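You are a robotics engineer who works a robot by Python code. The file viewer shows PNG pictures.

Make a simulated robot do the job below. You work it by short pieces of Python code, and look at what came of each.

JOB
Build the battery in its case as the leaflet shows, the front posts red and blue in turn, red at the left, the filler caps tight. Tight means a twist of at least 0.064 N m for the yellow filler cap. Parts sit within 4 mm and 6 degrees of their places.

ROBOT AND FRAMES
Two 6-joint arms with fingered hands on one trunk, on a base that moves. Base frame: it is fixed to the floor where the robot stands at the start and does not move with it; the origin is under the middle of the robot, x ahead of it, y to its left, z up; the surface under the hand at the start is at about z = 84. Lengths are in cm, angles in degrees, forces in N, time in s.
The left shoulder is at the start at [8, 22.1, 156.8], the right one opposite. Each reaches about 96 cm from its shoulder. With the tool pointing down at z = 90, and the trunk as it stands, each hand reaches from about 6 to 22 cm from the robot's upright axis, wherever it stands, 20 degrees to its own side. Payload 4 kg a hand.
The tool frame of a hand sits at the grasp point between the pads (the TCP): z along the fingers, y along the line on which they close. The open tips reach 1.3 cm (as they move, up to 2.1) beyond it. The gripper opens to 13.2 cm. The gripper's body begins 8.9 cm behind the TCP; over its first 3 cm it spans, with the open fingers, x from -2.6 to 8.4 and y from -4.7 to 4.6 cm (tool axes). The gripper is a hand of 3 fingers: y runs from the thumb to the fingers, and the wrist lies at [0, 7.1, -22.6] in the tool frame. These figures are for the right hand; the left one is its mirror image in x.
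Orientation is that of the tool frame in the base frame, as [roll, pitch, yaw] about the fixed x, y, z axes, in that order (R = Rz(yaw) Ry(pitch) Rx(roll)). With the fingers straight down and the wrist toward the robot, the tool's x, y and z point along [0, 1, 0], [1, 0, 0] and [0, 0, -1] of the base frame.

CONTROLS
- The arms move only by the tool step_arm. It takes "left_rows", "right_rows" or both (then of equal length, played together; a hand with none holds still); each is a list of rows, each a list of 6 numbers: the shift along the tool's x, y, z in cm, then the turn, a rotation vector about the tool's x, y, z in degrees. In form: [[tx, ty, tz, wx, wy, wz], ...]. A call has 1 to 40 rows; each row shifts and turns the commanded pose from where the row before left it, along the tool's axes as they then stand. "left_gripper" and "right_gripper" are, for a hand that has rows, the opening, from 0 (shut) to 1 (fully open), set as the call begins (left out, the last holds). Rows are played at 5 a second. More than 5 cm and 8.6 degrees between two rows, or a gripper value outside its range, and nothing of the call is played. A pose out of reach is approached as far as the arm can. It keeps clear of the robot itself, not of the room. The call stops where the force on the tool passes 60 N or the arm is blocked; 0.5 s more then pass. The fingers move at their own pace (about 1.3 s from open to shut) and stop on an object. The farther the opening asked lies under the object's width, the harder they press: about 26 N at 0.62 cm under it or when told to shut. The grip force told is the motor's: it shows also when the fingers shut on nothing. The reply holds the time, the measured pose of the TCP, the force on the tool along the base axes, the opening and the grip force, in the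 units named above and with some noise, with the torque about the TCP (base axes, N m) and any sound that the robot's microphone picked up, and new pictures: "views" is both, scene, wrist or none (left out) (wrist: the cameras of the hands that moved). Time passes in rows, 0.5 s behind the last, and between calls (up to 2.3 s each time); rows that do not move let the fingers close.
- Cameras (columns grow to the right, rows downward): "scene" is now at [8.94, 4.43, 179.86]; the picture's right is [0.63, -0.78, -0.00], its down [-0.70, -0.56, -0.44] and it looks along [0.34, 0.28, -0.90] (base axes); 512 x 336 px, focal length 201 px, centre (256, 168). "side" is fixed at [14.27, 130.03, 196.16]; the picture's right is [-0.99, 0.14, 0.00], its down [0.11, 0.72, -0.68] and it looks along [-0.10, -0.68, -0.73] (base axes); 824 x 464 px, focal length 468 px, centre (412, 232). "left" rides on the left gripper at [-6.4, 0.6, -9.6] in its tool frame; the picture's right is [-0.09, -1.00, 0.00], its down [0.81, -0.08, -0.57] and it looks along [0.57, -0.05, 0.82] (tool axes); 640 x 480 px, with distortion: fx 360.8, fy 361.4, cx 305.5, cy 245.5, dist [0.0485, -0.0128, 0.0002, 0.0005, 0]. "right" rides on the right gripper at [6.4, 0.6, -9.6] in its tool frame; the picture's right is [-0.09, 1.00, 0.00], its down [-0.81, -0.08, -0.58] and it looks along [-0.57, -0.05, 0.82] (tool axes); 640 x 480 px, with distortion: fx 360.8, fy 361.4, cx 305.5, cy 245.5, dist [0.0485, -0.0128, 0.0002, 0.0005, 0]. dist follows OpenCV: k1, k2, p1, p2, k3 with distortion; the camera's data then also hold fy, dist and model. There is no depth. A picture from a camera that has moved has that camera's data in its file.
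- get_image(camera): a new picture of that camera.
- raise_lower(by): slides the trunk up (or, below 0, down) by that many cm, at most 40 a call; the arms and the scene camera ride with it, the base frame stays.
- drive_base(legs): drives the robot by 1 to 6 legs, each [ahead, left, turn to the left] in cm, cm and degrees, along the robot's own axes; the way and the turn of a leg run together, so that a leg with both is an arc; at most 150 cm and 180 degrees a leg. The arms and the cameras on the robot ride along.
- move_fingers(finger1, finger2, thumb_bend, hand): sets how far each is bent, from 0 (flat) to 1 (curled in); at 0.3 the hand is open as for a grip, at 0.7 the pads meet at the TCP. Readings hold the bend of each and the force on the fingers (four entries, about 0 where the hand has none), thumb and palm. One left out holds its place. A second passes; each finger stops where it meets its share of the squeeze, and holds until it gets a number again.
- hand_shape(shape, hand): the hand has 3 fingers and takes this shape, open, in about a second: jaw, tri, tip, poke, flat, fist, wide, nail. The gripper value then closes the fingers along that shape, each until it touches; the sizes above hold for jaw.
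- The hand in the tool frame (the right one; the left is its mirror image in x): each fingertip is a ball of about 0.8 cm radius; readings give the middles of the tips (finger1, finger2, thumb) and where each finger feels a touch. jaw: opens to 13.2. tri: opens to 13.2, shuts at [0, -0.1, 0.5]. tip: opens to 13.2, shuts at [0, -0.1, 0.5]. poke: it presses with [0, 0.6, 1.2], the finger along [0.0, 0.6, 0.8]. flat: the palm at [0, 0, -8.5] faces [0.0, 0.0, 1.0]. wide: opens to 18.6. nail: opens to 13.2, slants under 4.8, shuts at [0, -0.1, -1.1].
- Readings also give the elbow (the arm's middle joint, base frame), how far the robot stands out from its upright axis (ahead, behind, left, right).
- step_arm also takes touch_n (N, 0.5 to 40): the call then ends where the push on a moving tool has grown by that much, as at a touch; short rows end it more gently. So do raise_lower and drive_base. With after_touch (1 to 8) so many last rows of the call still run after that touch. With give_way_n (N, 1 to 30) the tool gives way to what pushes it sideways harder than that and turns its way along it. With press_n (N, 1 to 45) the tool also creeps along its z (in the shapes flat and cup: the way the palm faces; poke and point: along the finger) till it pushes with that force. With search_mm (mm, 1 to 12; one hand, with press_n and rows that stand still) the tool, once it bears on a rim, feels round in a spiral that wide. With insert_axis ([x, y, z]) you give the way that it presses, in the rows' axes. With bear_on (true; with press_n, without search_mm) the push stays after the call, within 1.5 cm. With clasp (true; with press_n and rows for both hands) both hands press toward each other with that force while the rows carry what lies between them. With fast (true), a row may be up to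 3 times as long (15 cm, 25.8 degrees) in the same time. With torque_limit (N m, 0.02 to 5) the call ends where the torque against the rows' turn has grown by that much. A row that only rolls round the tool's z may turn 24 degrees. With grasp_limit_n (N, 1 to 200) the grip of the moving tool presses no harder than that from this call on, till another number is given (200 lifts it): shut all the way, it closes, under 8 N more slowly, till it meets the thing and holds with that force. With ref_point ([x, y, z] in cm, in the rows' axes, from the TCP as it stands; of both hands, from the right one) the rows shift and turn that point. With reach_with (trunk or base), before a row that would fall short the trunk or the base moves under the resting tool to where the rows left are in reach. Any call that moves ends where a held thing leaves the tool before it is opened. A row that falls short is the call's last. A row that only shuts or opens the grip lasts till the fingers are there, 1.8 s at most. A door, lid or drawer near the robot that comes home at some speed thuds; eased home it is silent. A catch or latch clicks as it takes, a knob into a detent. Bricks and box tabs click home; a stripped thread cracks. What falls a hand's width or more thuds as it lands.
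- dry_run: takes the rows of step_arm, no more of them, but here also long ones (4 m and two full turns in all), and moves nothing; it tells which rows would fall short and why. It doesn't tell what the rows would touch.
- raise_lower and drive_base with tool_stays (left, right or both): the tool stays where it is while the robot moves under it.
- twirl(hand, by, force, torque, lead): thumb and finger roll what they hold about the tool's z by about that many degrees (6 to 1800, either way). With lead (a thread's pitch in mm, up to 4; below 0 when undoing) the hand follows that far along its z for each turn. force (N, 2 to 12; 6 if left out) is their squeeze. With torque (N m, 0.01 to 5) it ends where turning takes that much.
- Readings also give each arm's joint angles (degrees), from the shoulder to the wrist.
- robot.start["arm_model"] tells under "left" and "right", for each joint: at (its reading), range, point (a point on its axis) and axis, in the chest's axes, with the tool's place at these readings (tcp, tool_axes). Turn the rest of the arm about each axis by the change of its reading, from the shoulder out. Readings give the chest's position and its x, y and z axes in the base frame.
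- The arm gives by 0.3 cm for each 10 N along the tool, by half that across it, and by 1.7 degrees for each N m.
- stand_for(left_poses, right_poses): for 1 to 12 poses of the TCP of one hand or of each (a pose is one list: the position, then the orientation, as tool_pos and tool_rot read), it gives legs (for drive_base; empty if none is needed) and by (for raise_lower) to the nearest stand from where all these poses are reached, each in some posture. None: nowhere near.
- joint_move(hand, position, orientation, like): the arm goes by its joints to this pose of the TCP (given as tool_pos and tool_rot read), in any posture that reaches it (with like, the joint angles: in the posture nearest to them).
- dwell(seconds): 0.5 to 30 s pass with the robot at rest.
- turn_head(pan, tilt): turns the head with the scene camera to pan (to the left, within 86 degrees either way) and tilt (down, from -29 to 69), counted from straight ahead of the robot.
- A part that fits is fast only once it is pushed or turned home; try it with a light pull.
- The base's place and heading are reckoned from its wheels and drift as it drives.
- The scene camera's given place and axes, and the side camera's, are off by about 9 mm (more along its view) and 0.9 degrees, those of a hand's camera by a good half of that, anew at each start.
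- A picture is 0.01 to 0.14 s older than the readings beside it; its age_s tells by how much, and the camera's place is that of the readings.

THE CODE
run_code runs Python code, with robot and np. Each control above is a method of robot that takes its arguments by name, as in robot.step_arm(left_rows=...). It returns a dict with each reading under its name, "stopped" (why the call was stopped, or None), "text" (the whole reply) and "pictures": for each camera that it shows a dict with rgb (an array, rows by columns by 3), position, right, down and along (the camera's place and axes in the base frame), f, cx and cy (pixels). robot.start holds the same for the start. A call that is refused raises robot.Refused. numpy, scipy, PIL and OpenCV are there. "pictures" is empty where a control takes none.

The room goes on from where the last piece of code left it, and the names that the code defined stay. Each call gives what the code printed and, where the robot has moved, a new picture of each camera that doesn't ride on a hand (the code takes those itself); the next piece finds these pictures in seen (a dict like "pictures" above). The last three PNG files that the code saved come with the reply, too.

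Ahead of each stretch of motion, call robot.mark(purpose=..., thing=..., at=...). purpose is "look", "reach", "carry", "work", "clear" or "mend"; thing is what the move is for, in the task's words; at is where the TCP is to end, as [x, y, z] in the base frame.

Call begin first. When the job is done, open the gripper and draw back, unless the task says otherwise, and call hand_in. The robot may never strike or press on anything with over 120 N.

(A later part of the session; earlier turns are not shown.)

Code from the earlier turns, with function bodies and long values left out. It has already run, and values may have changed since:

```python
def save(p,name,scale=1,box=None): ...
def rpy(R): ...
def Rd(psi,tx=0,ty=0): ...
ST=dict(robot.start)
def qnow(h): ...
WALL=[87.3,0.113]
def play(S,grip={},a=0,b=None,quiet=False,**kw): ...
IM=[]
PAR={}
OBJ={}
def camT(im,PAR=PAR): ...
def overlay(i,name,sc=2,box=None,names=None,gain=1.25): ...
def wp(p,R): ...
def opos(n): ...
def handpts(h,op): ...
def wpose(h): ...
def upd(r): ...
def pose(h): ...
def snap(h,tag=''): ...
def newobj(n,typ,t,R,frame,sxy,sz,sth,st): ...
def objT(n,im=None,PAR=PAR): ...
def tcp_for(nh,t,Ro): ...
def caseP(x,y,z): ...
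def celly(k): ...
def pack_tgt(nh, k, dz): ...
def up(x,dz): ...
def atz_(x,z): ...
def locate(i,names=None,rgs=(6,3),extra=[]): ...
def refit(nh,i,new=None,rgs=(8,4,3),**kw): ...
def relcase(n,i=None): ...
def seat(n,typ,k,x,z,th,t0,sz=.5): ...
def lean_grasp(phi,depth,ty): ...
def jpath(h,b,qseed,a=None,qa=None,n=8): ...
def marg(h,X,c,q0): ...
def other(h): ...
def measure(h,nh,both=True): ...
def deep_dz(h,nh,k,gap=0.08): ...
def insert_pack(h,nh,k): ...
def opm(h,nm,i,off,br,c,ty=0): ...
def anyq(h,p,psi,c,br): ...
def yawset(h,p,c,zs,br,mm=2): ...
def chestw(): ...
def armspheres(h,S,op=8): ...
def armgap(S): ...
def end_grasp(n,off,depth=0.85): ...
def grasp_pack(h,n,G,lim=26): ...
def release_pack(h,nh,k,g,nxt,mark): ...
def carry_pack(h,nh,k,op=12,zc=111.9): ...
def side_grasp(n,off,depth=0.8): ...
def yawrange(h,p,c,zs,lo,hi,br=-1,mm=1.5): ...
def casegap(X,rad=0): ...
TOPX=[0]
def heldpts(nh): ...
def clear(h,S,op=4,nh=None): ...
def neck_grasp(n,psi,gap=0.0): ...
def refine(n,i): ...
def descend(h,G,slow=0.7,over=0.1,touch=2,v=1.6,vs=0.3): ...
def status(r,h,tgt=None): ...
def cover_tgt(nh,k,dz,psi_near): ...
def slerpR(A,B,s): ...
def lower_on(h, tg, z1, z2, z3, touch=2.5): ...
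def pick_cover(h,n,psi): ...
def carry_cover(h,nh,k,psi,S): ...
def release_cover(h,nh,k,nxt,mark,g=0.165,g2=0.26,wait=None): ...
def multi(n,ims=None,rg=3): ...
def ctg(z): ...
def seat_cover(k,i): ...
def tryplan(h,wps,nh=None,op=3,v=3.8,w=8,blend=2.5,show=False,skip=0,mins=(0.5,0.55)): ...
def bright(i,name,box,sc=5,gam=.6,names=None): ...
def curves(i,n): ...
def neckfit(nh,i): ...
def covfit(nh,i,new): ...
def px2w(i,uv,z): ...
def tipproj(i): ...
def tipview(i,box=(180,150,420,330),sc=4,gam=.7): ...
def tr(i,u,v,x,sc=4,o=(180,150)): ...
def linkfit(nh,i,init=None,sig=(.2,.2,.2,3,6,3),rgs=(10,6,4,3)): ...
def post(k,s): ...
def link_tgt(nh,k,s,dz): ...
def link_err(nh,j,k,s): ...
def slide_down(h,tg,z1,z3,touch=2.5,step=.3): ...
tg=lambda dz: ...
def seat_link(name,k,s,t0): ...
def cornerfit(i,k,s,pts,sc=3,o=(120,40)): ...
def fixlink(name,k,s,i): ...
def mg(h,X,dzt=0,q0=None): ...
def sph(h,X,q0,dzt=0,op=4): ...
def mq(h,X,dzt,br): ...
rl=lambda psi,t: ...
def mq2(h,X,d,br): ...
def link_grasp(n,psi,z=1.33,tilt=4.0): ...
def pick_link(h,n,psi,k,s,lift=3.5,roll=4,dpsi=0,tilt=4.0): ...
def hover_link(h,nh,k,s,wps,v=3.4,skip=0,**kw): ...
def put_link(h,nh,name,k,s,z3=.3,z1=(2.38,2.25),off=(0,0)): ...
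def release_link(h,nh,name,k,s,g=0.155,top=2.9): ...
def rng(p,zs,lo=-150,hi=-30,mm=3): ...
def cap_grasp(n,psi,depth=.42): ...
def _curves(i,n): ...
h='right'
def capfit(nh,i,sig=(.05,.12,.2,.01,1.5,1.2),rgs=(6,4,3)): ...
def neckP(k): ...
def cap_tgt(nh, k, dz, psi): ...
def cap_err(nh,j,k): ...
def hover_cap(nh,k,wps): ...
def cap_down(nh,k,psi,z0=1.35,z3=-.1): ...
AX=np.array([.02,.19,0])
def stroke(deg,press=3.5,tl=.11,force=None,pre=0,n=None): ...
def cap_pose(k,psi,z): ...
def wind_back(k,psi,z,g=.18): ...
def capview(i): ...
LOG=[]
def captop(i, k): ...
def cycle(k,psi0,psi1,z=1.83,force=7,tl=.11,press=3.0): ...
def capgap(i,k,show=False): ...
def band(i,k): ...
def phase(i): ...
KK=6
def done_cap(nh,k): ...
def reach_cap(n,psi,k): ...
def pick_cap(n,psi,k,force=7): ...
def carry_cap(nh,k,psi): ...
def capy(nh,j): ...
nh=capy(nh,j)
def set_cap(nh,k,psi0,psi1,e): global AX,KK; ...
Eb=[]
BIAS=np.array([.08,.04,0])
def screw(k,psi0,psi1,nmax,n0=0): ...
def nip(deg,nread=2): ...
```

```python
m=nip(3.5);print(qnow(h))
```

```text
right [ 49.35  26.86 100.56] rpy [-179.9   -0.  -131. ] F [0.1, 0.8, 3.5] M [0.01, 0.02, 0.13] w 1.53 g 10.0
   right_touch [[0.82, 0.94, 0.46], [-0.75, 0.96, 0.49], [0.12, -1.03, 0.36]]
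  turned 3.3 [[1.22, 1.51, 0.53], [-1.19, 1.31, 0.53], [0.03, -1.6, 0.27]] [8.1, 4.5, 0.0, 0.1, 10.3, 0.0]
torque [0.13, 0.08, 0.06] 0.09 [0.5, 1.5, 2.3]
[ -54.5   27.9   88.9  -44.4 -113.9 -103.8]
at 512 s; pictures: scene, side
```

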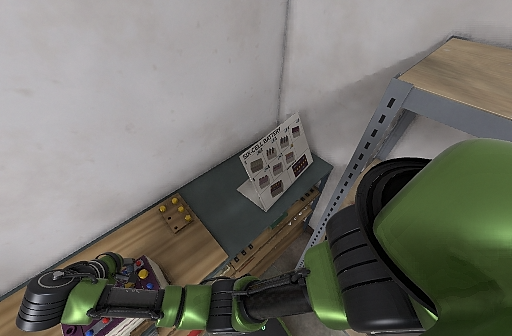

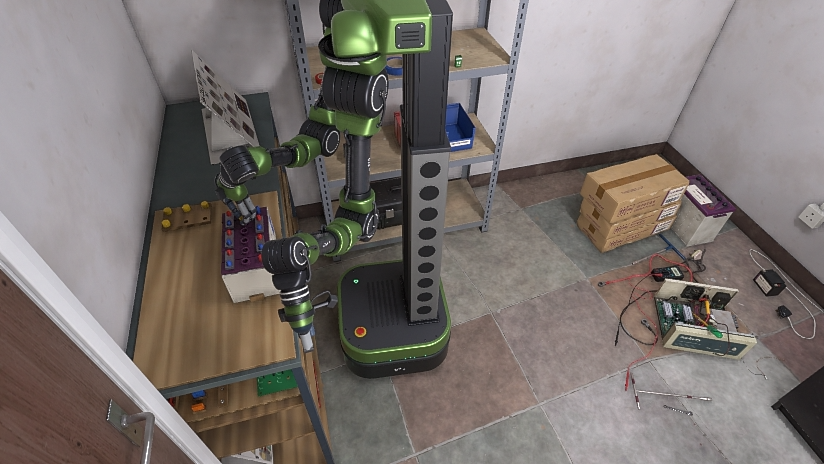

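```python
Ms=[]
for _ in range(8): r=upd(robot.dwell(seconds=.5));Ms.append([ST['right_moment'][2],ST['left_moment'][2]])
Ms=np.array(Ms);print(Ms.T,Ms.mean(0),Ms.std(0),ST['right_finger forces'],ST['right_mean force'])
j=snap(h,'nip');locate(j);save(np.hstack([capview(LOG[-1][2]),capview(j)]),'a.png')
```

```text
[[ 0.07  0.12  0.07  0.07  0.06  0.08  0.09  0.08]
 [ 0.    0.   -0.03  0.   -0.01 -0.01  0.02 -0.02]] [ 0.08 -0.01] [0.02 0.01] [8.3, 4.2, 0.0, 0.0, 10.1, 0.0] [0.15, 1.63, 2.34]
at 516 s; pictures: scene, side, a.png
```

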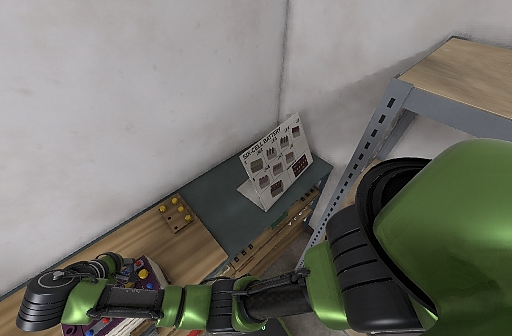

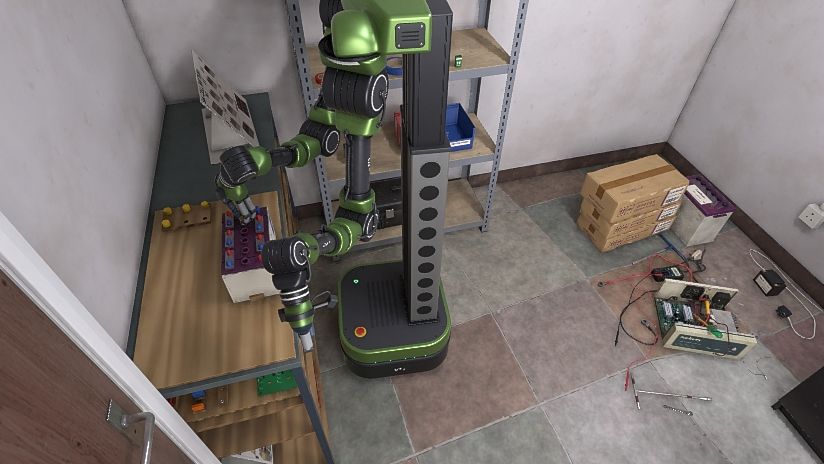

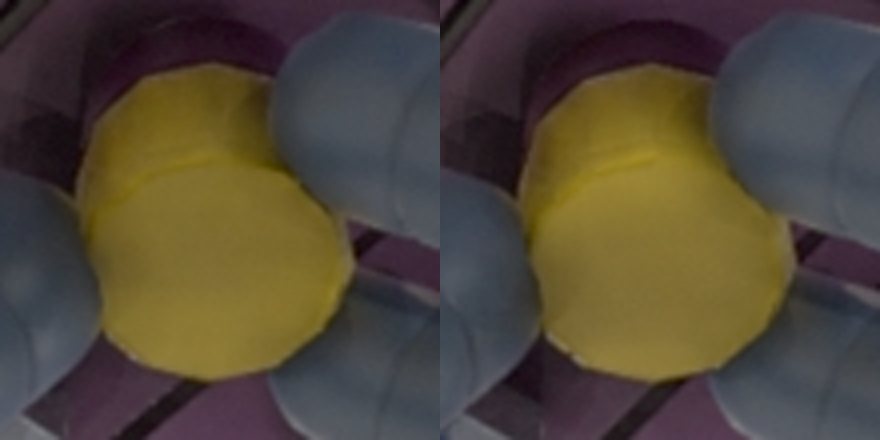

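```python
def back_to(k,psi0,z):
    P=wpose(h);a=rpy(P[1])[2];n=int(np.ceil(abs(psi0-a)/8.45));e=P[0]-cap_pose(k,a,z)[0]
    S=[P]+[(cap_pose(k,a+(psi0-a)*s,z)[0]+e*max(0,1-2*s)-BIAS*s*abs(psi0-a)/66,slerpR(P[1],Rd(psi0),s)) for s in np.arange(1,n+1)/n]
    return play({h:[wp(*x) for x in S]},{h:.187},quiet=True)
r=back_to(5,-90,1.68);status(r,h);j0=snap(h,'back')
r=stroke(28,press=3,tl=.11,force=11,pre=1,n=8)
j=snap(h,'turn');locate(j);locate(j0);save(np.hstack([capview(j0),capview(j)]),'a.png')
```

```text
right [ 49.43  27.07 100.69] rpy [179.9   0.  -90.1] F [0.5, 0.2, -0.1] M [-0.02, 0.01, 0.02] w 2.50 g 0.0
right [ 49.38  26.92 100.57] rpy [ 179.7   -0.  -104.9] F [-1.5, 0.1, 0.4] M [-0.01, 0.03, 0.08] w 1.44 g 10.8
   right_touch [[0.9, 1.1, 0.54], [-0.72, 0.9, 0.5], [0.0, -0.92, 0.4]]
  STOPPED stopped in row 6 (right hand): the torque grew by the amount asked; the commanded pose is now the measured one
  turned 14.8 [[1.18, 1.55, 0.55], [-1.18, 1.34, 0.51], [-0.01, -1.48, 0.45]] [7.8, 4.7, 0.0, 0.0, 9.8, 0.0]
at 521 s; pictures: scene, side, a.png
```

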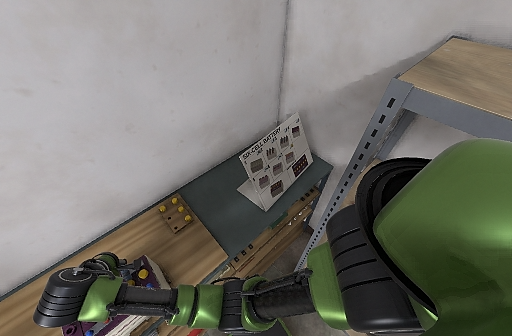

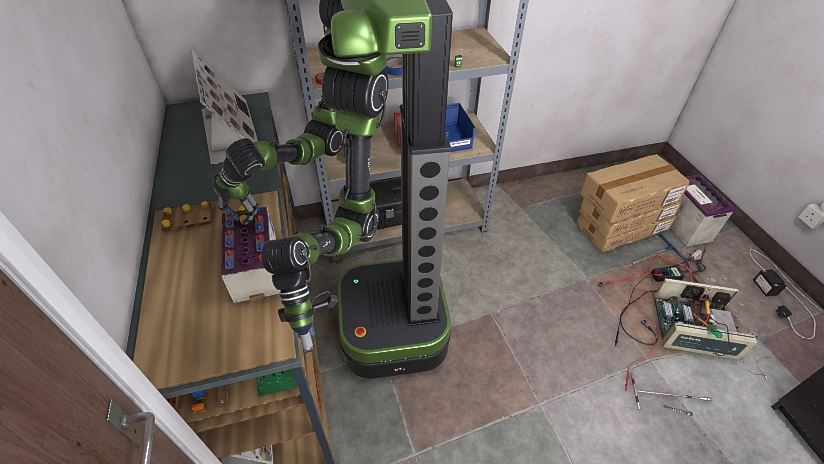

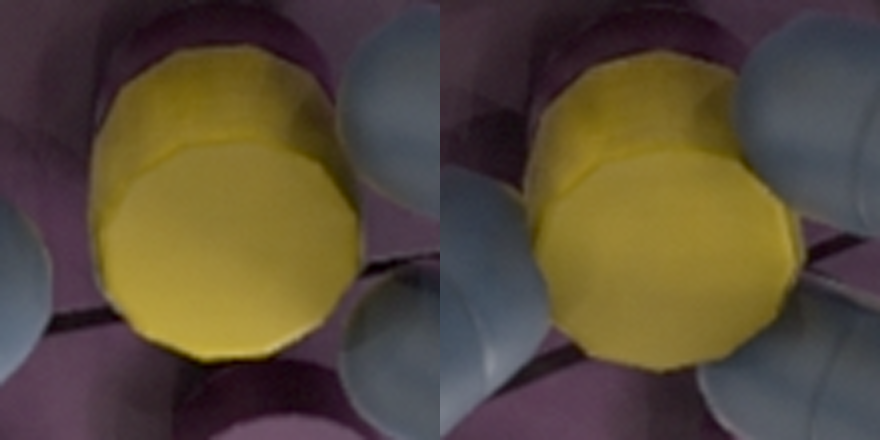

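```python
m=nip(3,3)
```

```text
right [ 49.43  26.85 100.55] rpy [ 179.7   -0.  -107.3] F [1.0, 2.0, 2.1] M [-0.03, 0.06, 0.12] w 1.44 g 11.6
   right_touch [[0.88, 1.15, 0.48], [-0.72, 0.91, 0.45], [-0.01, -0.94, 0.37]]
  turned 2.3 [[1.18, 1.55, 0.55], [-1.18, 1.34, 0.51], [-0.01, -1.48, 0.45]] [7.7, 4.8, 0.0, 0.0, 10.2, 0.0]
torque [0.12, 0.12, 0.12, 0.08] 0.11 [-0.3, 2.5, 1.8]
at 523 s; pictures: scene, side
```

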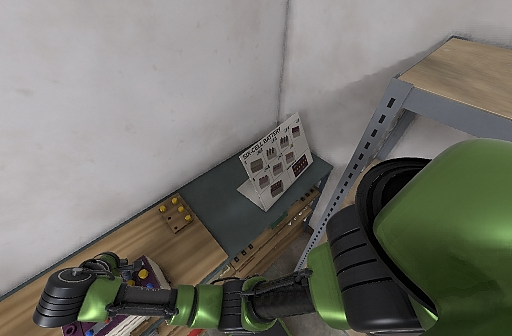

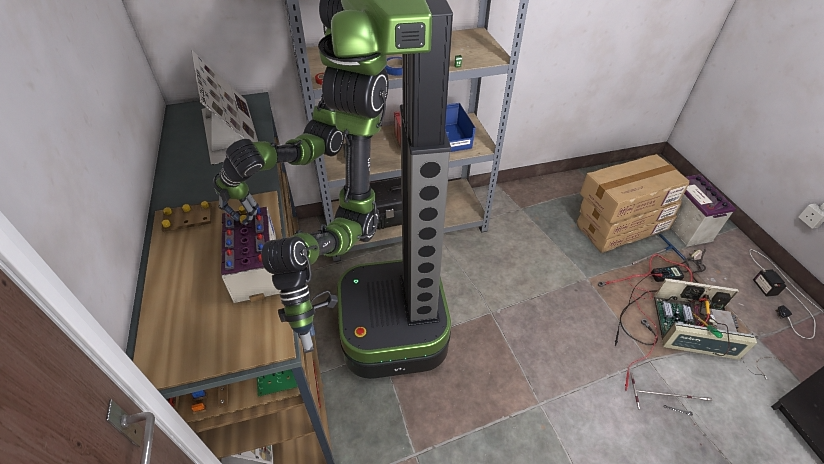

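```python
i=done_cap(nh,5);bright(i,'a.png',(120,40,520,340),sc=2.5,gam=.8)
for n in('c3','c6'):
    for psi in(-90,-100,-106,-110,-116,-122,-126):
        G=cap_grasp(n,psi,.55);H=handpts(h,2.8);X=G[0]+H[:,:3]@G[1].T
        print(n,psi,mq2(h,G,(0,0,0),1),mq2(h,up(G,7),(0,0,0),1),np.round(((WALL[0]-WALL[1]*X[:,1]-X[:,0])-H[:,3]).min(),1))
```

```text
right [ 49.43  26.89 103.35] rpy [ 179.8    0.4 -107.9] F [0.5, -0.1, 0.4] M [-0.02, 0.01, -0.02] w 2.58 g 0.0
top over neck 1.193
c3 -90 24.4 18.3 1.0
c3 -100 25.4 30.8 1.2
c3 -106 19.7 37.9 1.5
c3 -110 10.1 42.2 1.6
c3 -116 -99 39.2 1.9
c3 -122 -99 35.6 2.3
c3 -126 -99 32.7 2.5
c6 -90 15.6 11.6 1.1
c6 -100 30.2 24.0 1.3
c6 -106 33.5 31.1 1.5
c6 -110 31.5 35.7 1.7
c6 -116 27.4 42.5 2.0
c6 -122 21.2 44.5 2.3
c6 -126 11.8 42.3 2.6
at 526 s; pictures: scene, side, a.png
```

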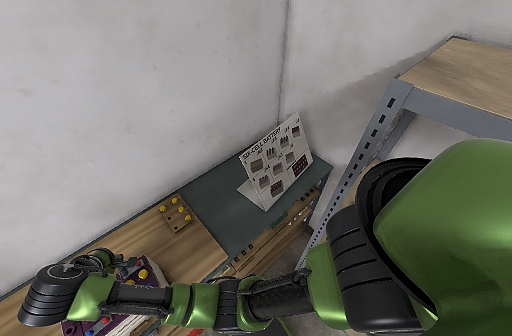

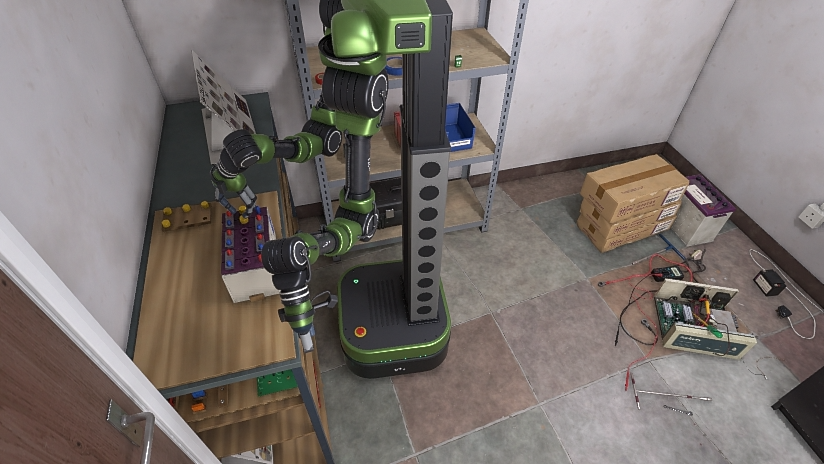

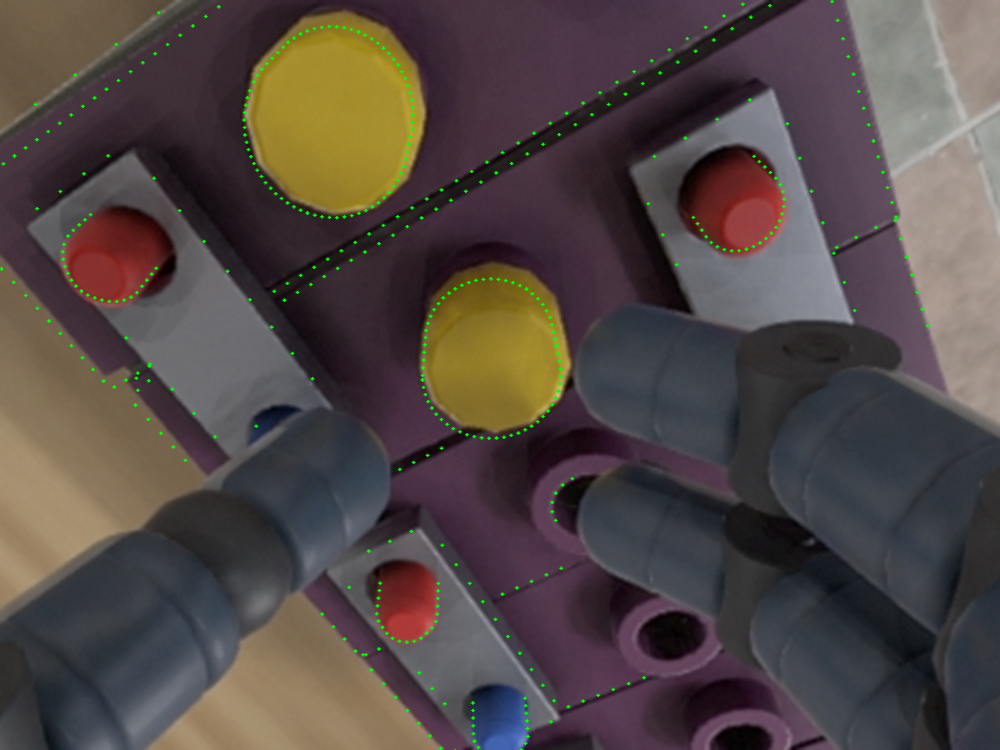

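```python
for k in(5,6): refit('Y%d'%k,i,rgs=(8,5,3))
def reach_cap(n,psi,k,g=.22):
    G=cap_grasp(n,psi,depth=.52);P0=wpose(h)
    mid=np.array([58.,P0[0][1]*.65+G[0][1]*.35,103.8])
    wr=[(mid,slerpR(P0[1],G[1],.5)),(G[0]+[-2.5,1.2,7],G[1]),(G[0]+[-.3,0,2.4],G[1])]
    S,c=tryplan(h,wr,op=3,v=4,blend=3.5,mins=(.4,0))
    robot.mark(purpose='reach',thing='filler cap for cell %d'%k,at=list(np.round(wp(*G)[0],1)))
    r=play(S,{h:g},quiet=True);status(r,h,wr[-1])
    i=snap(h,'over'+n);locate(i,rgs=(10,6,3));refine(n,i);print(wpose(h)[0],opos(n)[0]);return i
i=reach_cap('c3',-102,4);overlay(i,'b.png',2)
```

```text
OY5 [49.17 26.76 98.1   0.    0.09  0.04] +- [0.02 0.03 0.08 0.01 0.49 0.47]
OY6 [49.81 22.71 98.17 -0.    0.   -0.06] +- [0.02 0.02 0.07 0.01 0.45 0.47]
12 rows margin 11.4 wall 1.8 q [ -23.   47.   38.  -27.  -54. -134.] case gap (hand, part) 1.3 None arms 18.7 22.2
right [78.69 11.69 89.99] rpy [ 179.8   -0.4 -102.2] F [0.3, 0.4, -0.1] M [-0.02, 0.0, 0.01] w 2.94 g 0.1 err [ 0.1  -0.07 -0.06] [-0.3  0.2 -0.2]
Oc3 [78.69 11.79 -0.    0.   -0.   -0.  ] +- [0.01 0.01 0.   0.   0.01 0.01]
I172 [-0.05 -0.14 -0.05 -0.   -0.    0.02] +- [0.01 0.01 0.03 0.08 0.08 0.07]
[78.64 11.55 89.94] [78.69 11.79 85.22]
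at 529 s; pictures: scene, side, b.png
```

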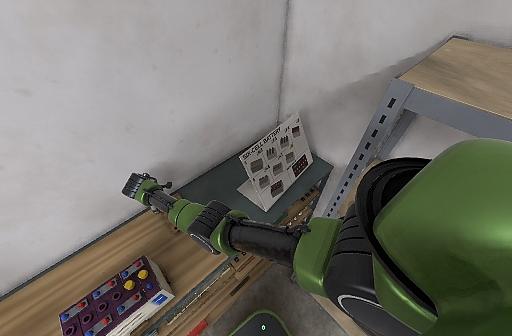

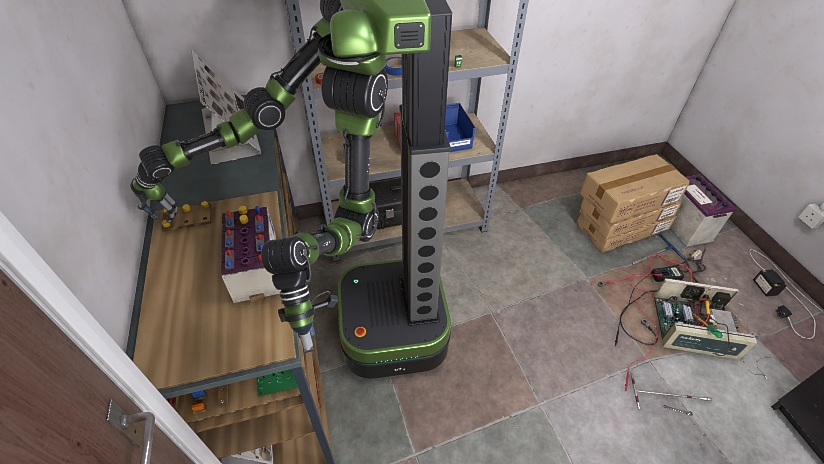

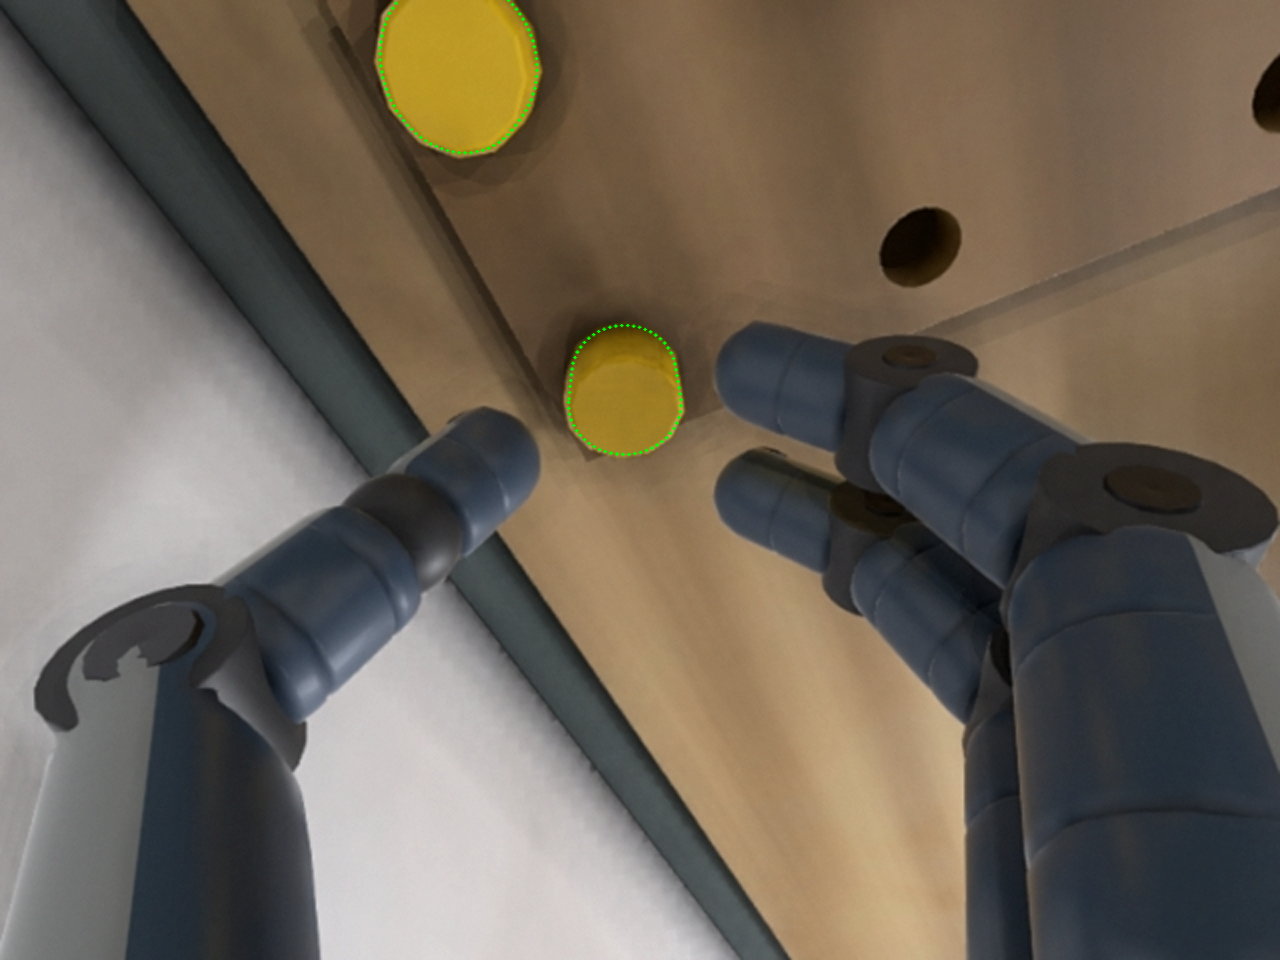

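```python
nh,j=pick_cap('c3',-102,4);bright(j,'b.png',(200,130,420,320),sc=4,gam=.7,names=[nh])
def carry_cap(nh,k,psi):
    T=cap_tgt(nh,k,1.7,psi);P0=wpose(h)
    wps=[up(P0,2.2),(P0[0]+[-2.5,1.6,7.5],slerpR(P0[1],T[1],.12)),(np.array([58,P0[0][1]*.38+T[0][1]*.62,104.6]),slerpR(P0[1],T[1],.6)),(T[0]+[.8,-.3,2.0],T[1]),T]
    TOPX[0]=3.4;S,c=tryplan(h,wps[:-1],nh,op=1.6,v=3.8,w=7.5,blend=2.5,mins=(.5,.3));TOPX[0]=1.7
    S,c=tryplan(h,wps,nh,op=1.6,v=3.8,w=7.5,blend=2.5,mins=(.3,.2));TOPX[0]=3.4
    S[h]=[wp(*up(P0,.35))]+S[h]
    r=play(S,quiet=True);status(r,h,wps[-1])
    j=snap(h,'held');nh=capy(nh,j);locate(j);e=cap_err(nh,j,k);bright(j,'a.png',(200,130,420,320),sc=4,gam=.6);return nh,j,e
nh,j,e=carry_cap(nh,4,-58)
```

```text
right [78.65 11.94 87.74] rpy [-180.    -0.  -101.7] F [0.8, -0.5, -0.4] M [-0.02, -0.02, -0.02] w 2.94 g 0.0 err [-0.23  0.19  0.13] [-0.  -0.   0.3]
right [78.68 11.92 87.73] rpy [-179.9   -0.  -101.7] F [0.9, 0.5, -0.1] M [-0.01, -0.04, 0.04] w 1.52 g 6.6
   right_mean force [0.65, 0.0, 0.36]
   right_touch [[0.71, 1.08, 0.47], [-0.79, 0.97, 0.5], [-0.06, -0.91, 0.38]]
[[1.17, 1.54, 0.58], [-1.25, 1.45, 0.41], [0.0, -1.54, 0.42]] [2.6, 3.4, 0.0, 0.0, 7.3, 0.1]
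tcp [78.74 11.79 87.63]
cap in hand [ 0.02 -0.24 -2.41]
13 rows margin 8.2 wall 1.9 q [ -52.   25.  101.  -13.  -88. -164.] case gap (hand, part) 2.2 1.2 arms 19.3 22.1
14 rows margin 9.0 wall 1.9 q [ -53.   23.  100.  -13.  -85. -162.] case gap (hand, part) 1.8 0.9 arms 18.8 22.1
right [ 49.04  30.99 102.39] rpy [-180.    -0.2  -58.2] F [0.4, -0.8, -0.7] M [0.02, 0.02, -0.01] w 1.47 g 7.1 err [0.02 0.15 0.14] [-0.2 -0.1 -0.2]
   right_touch [[0.7, 1.05, 0.49], [-0.86, 0.96, 0.51], [-0.1, -0.96, 0.46]]
cap in hand [ 0.01 -0.23 -2.41]
stem end - neck [0.15 0.06 0.78] axis [-0.  0.  1.]
at 537 s; pictures: scene, side, b.png, a.png
```

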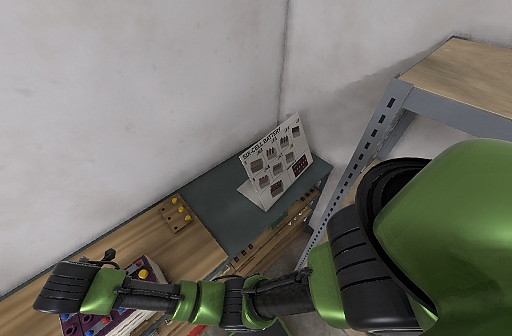

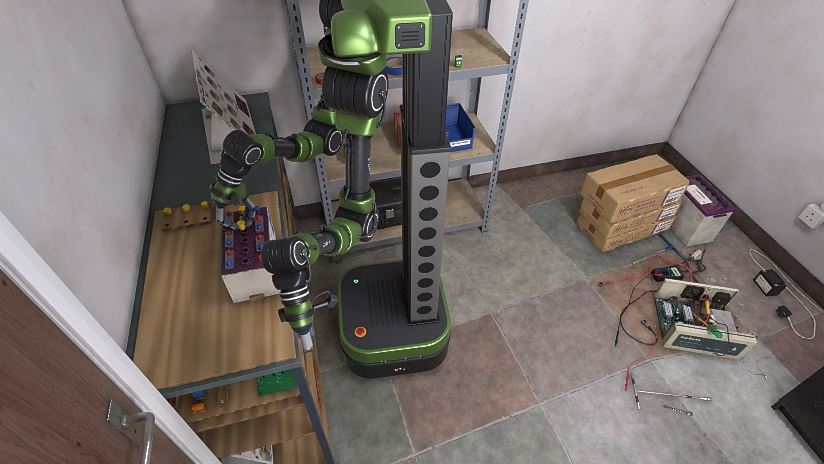

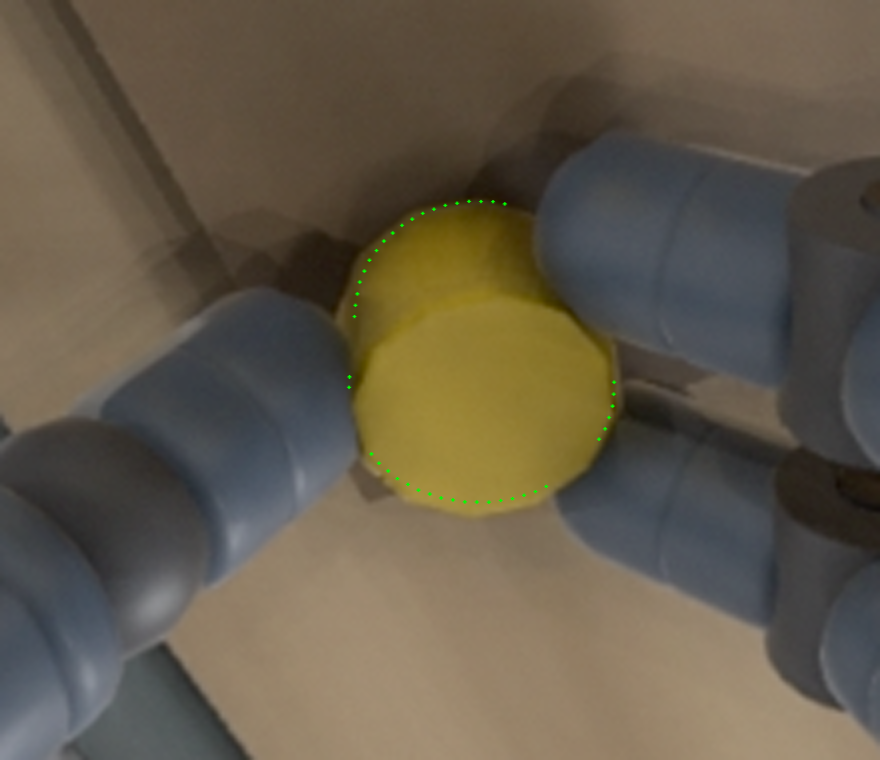

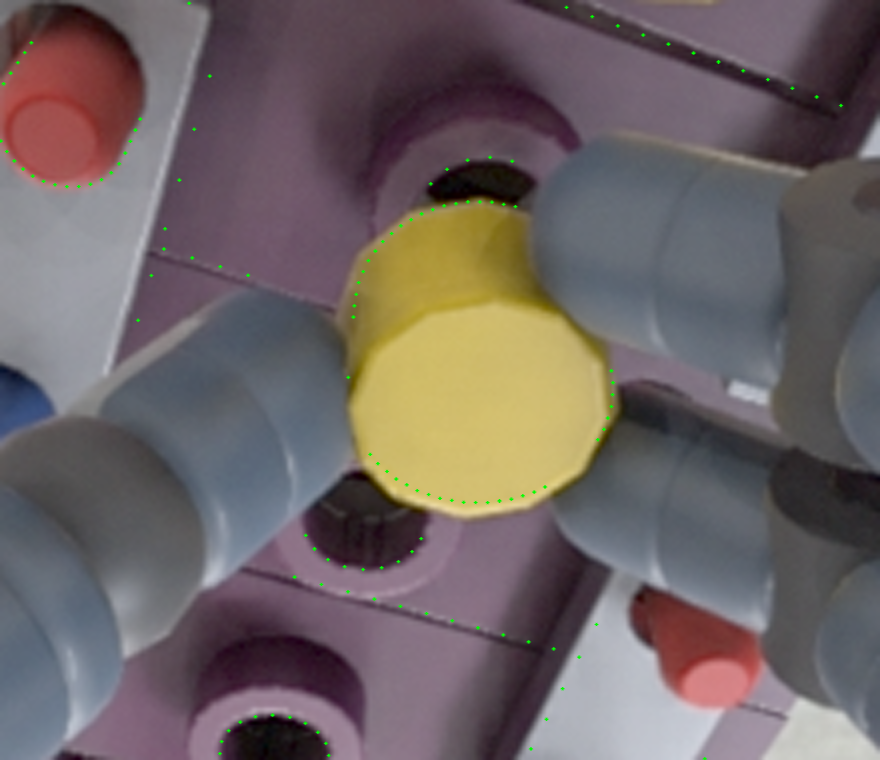

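```python
PAR['O'+nh][:2]=[-.04,-.21];e=cap_err(nh,j,4)
def set_cap(nh,k,psi0,psi1,e):
    global AX,KK
    KK=k;j,e=cap_down(nh,k,psi0,z0=min(1.4,e[2]+1.045-.05))
    if e[2]+1.045>.65: bright(j,'a.png',(200,130,420,320),sc=4,gam=.6);raise Exception('stem not in')
    robot.mark(purpose='work',thing='filler cap on cell %d'%k,at=list(np.round(pose(h)[0],1)))
    AX=np.array([PAR['O'+nh][0],-PAR['O'+nh][1],0]);r=stroke(psi0-psi1,pre=1,press=3.5,tl=.1);AX=np.array([.02,.19,0]);OBJ[nh]['t1']=len(IM)
    j2=snap(h,'turn');locate(j2);print('band',band(j,k),band(j2,k),'top',captop(j,k),captop(j2,k),qnow(h));save(np.hstack([capview(j),capview(j2)]),'a.png');return r
r=set_cap(nh,4,-58,-127,e)
```

```text
stem end - neck [0.14 0.11 0.78] axis [-0.  0.  1.]
right [ 49.    30.9  100.84] rpy [179.9  -0.2 -58.2] F [-2.0, -1.0, -0.8] M [-0.05, 0.05, 0.02] w 1.48 g 6.9 err [-0.03  0.12  0.29] [-0.3 -0.1 -0.2]
   right_touch [[0.66, 1.01, 0.5], [-0.74, 1.07, 0.56], [-0.1, -0.95, 0.39]]
  STOPPED stopped in row 8 (right hand): the force on the tool changed by as much as was asked; the commanded pose now l
[3.3, 5.5, 0.1, 0.0, 5.8, 0.0]
stem end - neck [ 0.02  0.05 -0.71] axis [-0.  0.  1.]
gap under head 0.33
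right [ 48.95  30.63 100.76] rpy [ 179.8    0.4 -126.9] F [-1.4, 1.0, 4.3] M [0.02, 0.01, -0.01] w 1.48 g 7.4
   right_touch [[0.71, 1.0, 0.52], [-0.78, 1.05, 0.51], [-0.13, -0.95, 0.42]]
  turned 68.7 [[1.19, 1.39, 0.5], [-1.25, 1.45, 0.41], [0.0, -1.54, 0.42]] [4.5, 5.7, 0.0, 0.1, 6.5, 0.0]
band 0.57 0.61 top 1.889 1.87 [ -57.    31.6   83.2  -43.2 -111.1 -103. ]
at 541 s; pictures: scene, side, a.png
```

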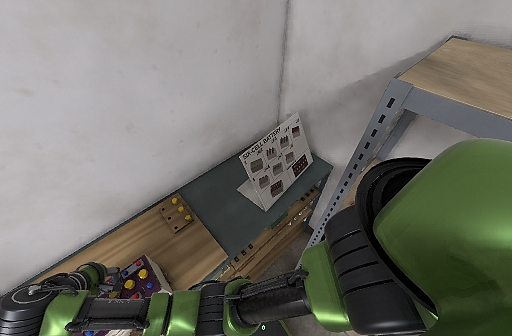

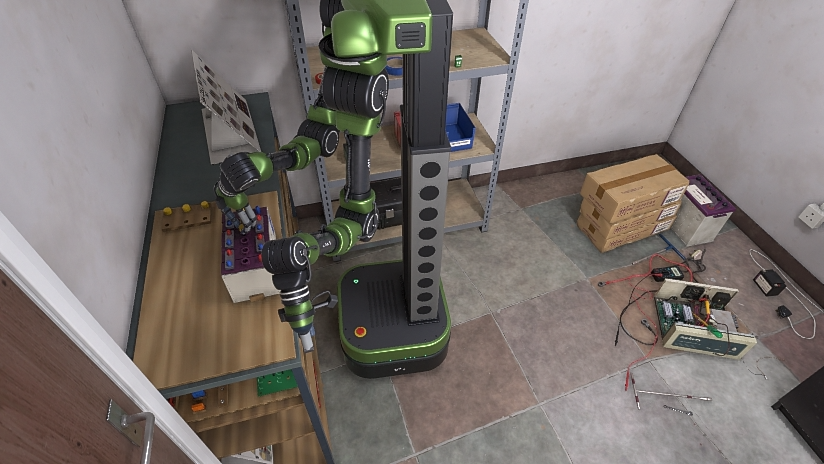

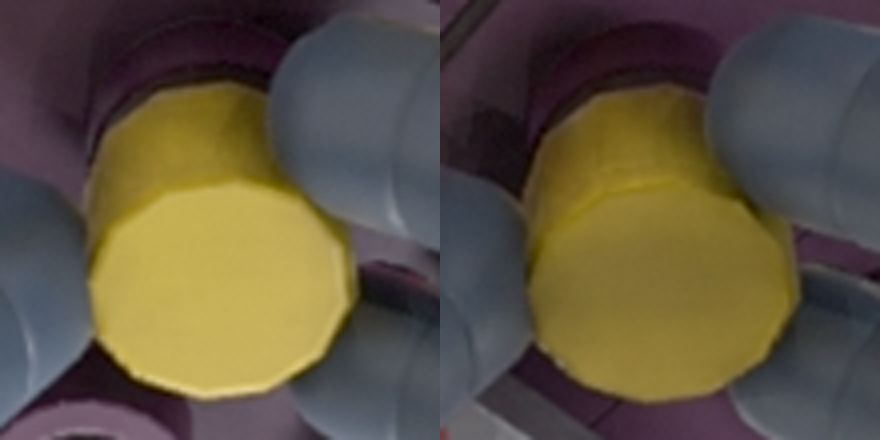

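```python
BIAS=np.array([.06,.0,0])
def screw(k,psi0,psi1,nmax,n0=0,tl=.11):
    tot=0
    for c in range(n0,n0+nmax):
        z=max(1.95-.025*c,1.7);r=back_to(k,psi0,z)
        if r['stopped']: print('STOP on the way back',r['stopped']);return None
        wb=(ST[h+'_width'],max(ST[h+'_finger forces']));j0=snap(h,'back');a=rpy(wpose(h)[1])[2]
        n=int(np.ceil((a-psi1)/8.5))
        r=upd(robot.step_arm(right_rows=[[0]*6]+[[0,0,0,0,0,(a-psi1)/n]]*n,ref_point=list(AX),right_gripper=0.0,grasp_limit_n=10.5,press_n=3,torque_limit=tl))
        j=snap(h,'turn');locate(j,rgs=(4,));b=rpy(wpose(h)[1])[2];tot+=a-b;LOG.append((k,j0,j))
        extra={x:r[x] for x in r if x not in robot.start and not x.startswith(('left','right','stopped'))}
        print(c,'open',wb,'turned',round(a-b),'F',ST[h+'_wrist_force'],'Mz',ST[h+'_moment'][2],'w',ST[h+'_width'],ST[h+'_grip_force'],'band',band(j,k),'hand',np.round(wpose(h)[0]-cap_pose(k,b,0)[0],2),'t',ST['t'],extra,(r['stopped'] or '')[:60])
        if r['stopped'] or ST[h+'_moment'][2]>.085 or wb[1]>2: break
    print('sum',round(tot));save(np.hstack([capview(j0),capview(j)]),'a.png');return r
r=screw(4,-58,-127,4)
```

```text
0 open (2.33, 0.1) turned 69 F [-0.5, -1.3, 2.4] Mz -0.01 w 1.64 10.9 band 0.63 hand [-0.06  0.01  1.69] t 548.0 {} 
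1 open (2.54, 0.1) turned 69 F [-0.6, -1.8, 2.6] Mz 0.02 w 1.62 10.3 band 0.57 hand [0.01 0.1  1.66] t 554.7 {} 
2 open (2.37, 0.0) turned 69 F [-0.8, 0.1, 3.2] Mz 0.02 w 1.39 10.3 band 0.6 hand [-0.14 -0.03  1.71] t 561.5 {} 
3 open (2.4, 0.1) turned 69 F [-0.8, -0.9, 3.5] Mz 0.04 w 1.64 10.8 band 0.51 hand [-0.02 -0.05  1.56] t 568.2 {} 
sum 276
at 568 s; pictures: scene, side, a.png
```

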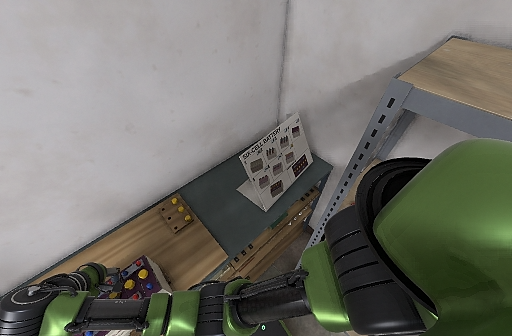

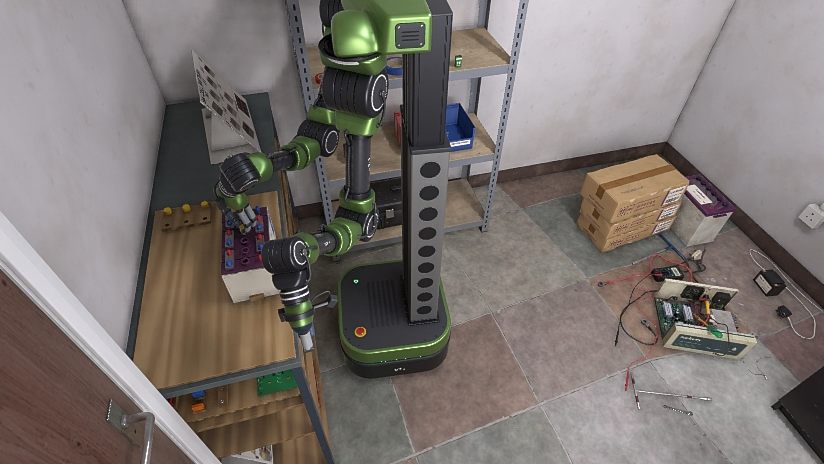

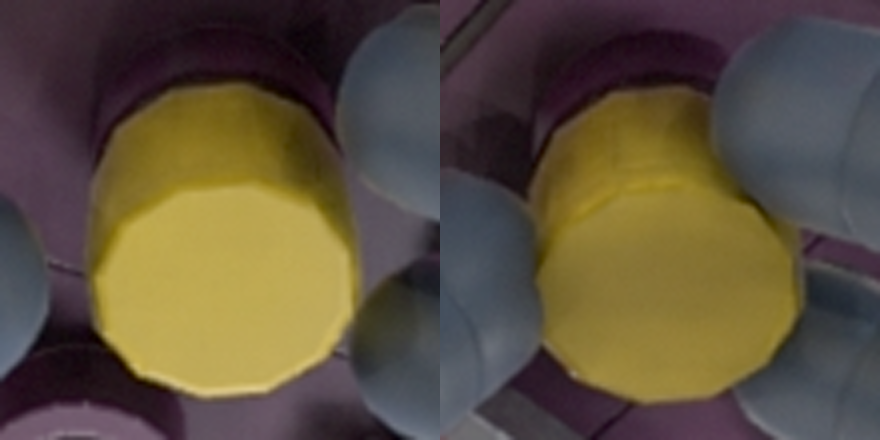

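```python
for k,j0,j in LOG[-4:]: locate(j0,rgs=(4,));print(band(j0,4),captop(j0,4),captop(j,4))
r=screw(4,-58,-127,8,4)
```

```text
0.54 1.916 1.727
0.5 1.798 1.769
0.43 1.863 1.658
0.42 1.847 1.675
4 open (2.53, 0.1) turned 69 F [-0.3, -1.2, 2.6] Mz 0.02 w 1.79 10.3 band 0.45 hand [0.04 0.08 1.56] t 575.2 {} 
5 open (2.55, 0.1) turned 69 F [-0.3, 0.1, 2.8] Mz 0.0 w 1.74 10.4 band 0.44 hand [-0.06  0.08  1.51] t 581.9 {} 
6 open (2.37, 0.1) turned 69 F [0.9, -0.7, 2.9] Mz 0.07 w 1.44 11.0 band 0.49 hand [-0.05  0.08  1.61] t 588.8 {} 
7 open (2.44, 0.1) turned 70 F [-0.2, -0.8, 1.7] Mz 0.02 w 1.6 10.9 band 0.43 hand [-0.14 -0.03  1.54] t 595.6 {} 
8 open (2.56, 0.1) turned 70 F [-2.1, -0.8, 2.4] Mz 0.01 w 1.73 10.7 band 0.6 hand [-0.    0.05  1.5 ] t 602.7 {} 
9 open (2.46, 0.1) turned 46 F [-0.3, -1.8, 1.3] Mz 0.04 w 1.55 10.7 band 0.6 hand [0.03 0.03 1.49] t 608.8 {} stopped in row 8 (right hand): the torque grew by the amount
sum 393
at 609 s; pictures: scene, side, a.png
```

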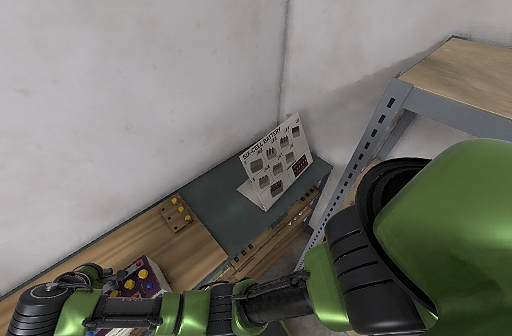

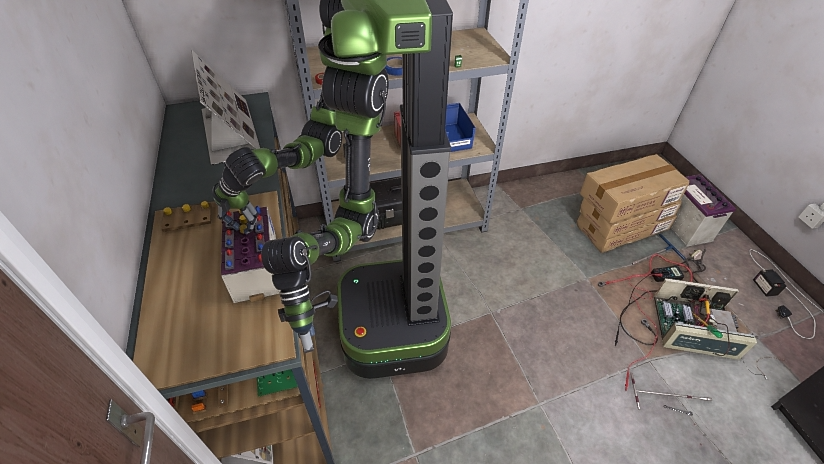

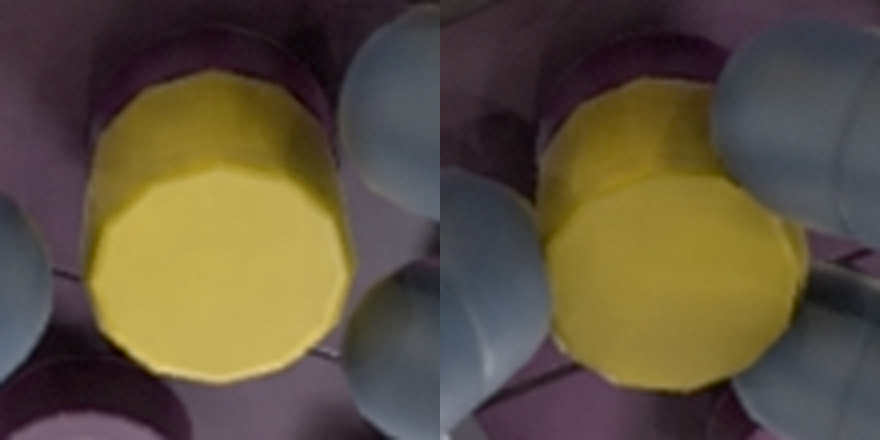

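```python
m=nip(5.5,3)
```

```text
right [ 49.01  30.73 100.62] rpy [ 180.     0.1 -109.7] F [-2.1, -1.7, 1.4] M [-0.01, 0.05, 0.09] w 1.58 g 10.6
   right_touch [[0.77, 0.95, 0.49], [-0.81, 1.07, 0.45], [-0.12, -0.91, 0.4]]
  turned 5.2 [[1.22, 1.43, 0.47], [-1.25, 1.6, 0.55], [0.04, -1.48, 0.38]] [7.9, 5.7, 0.1, 0.0, 8.4, 0.1]
torque [0.09, 0.11, 0.13, 0.09] 0.105 [-2.0, -1.6, 1.1]
at 612 s; pictures: scene, side
```

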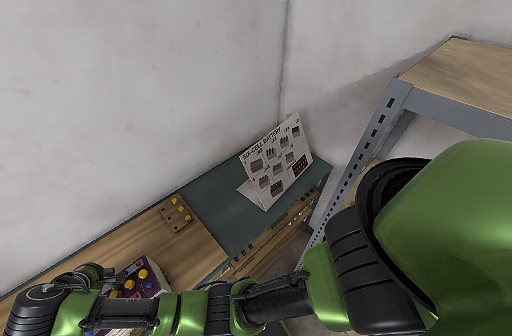

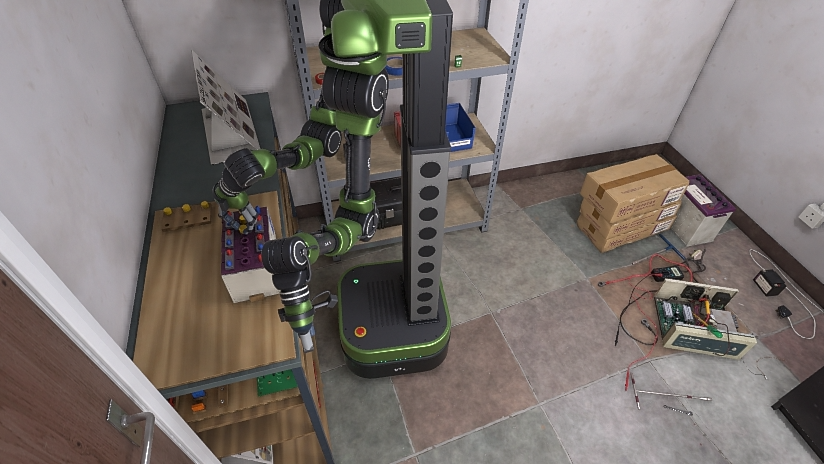

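```python
i=done_cap(nh,4);refit('Y4',i,rgs=(8,5,3));bright(i,'a.png',(120,0,520,340),sc=2.5,gam=.8)
i=reach_cap('c6',-106,3);overlay(i,'b.png',1.5)
```

```text
right [ 49.02  30.84 103.49] rpy [ 179.9    0.1 -110. ] F [0.5, 0.1, -0.4] M [-0.05, 0.01, -0.01] w 2.47 g 0.1
top over neck 1.574
OY4 [48.82 30.77 98.17 -0.    0.02  0.06] +- [0.02 0.03 0.07 0.01 0.49 0.47]
13 rows margin 10.4 wall 2.0 q [ -18.   43.   45.  -26.  -56. -137.] case gap (hand, part) 1.3 None arms 16.8 18.8
right [79.46  5.83 90.12] rpy [-179.9   -0.3 -106.2] F [0.2, 0.2, 0.9] M [-0.01, -0.01, 0.02] w 2.86 g 0.2 err [0.1  0.03 0.07] [-0.3  0.  -0.2]
Oc6 [79.46  5.86  0.   -0.    0.    0.  ] +- [0.   0.   0.   0.   0.01 0.01]
I198 [-0.08 -0.22  0.04 -0.02  0.04  0.05] +- [0.01 0.01 0.02 0.08 0.07 0.06]
[79.38  5.61 90.16] [79.46  5.86 85.22]
at 617 s; pictures: scene, side, a.png, b.png
```

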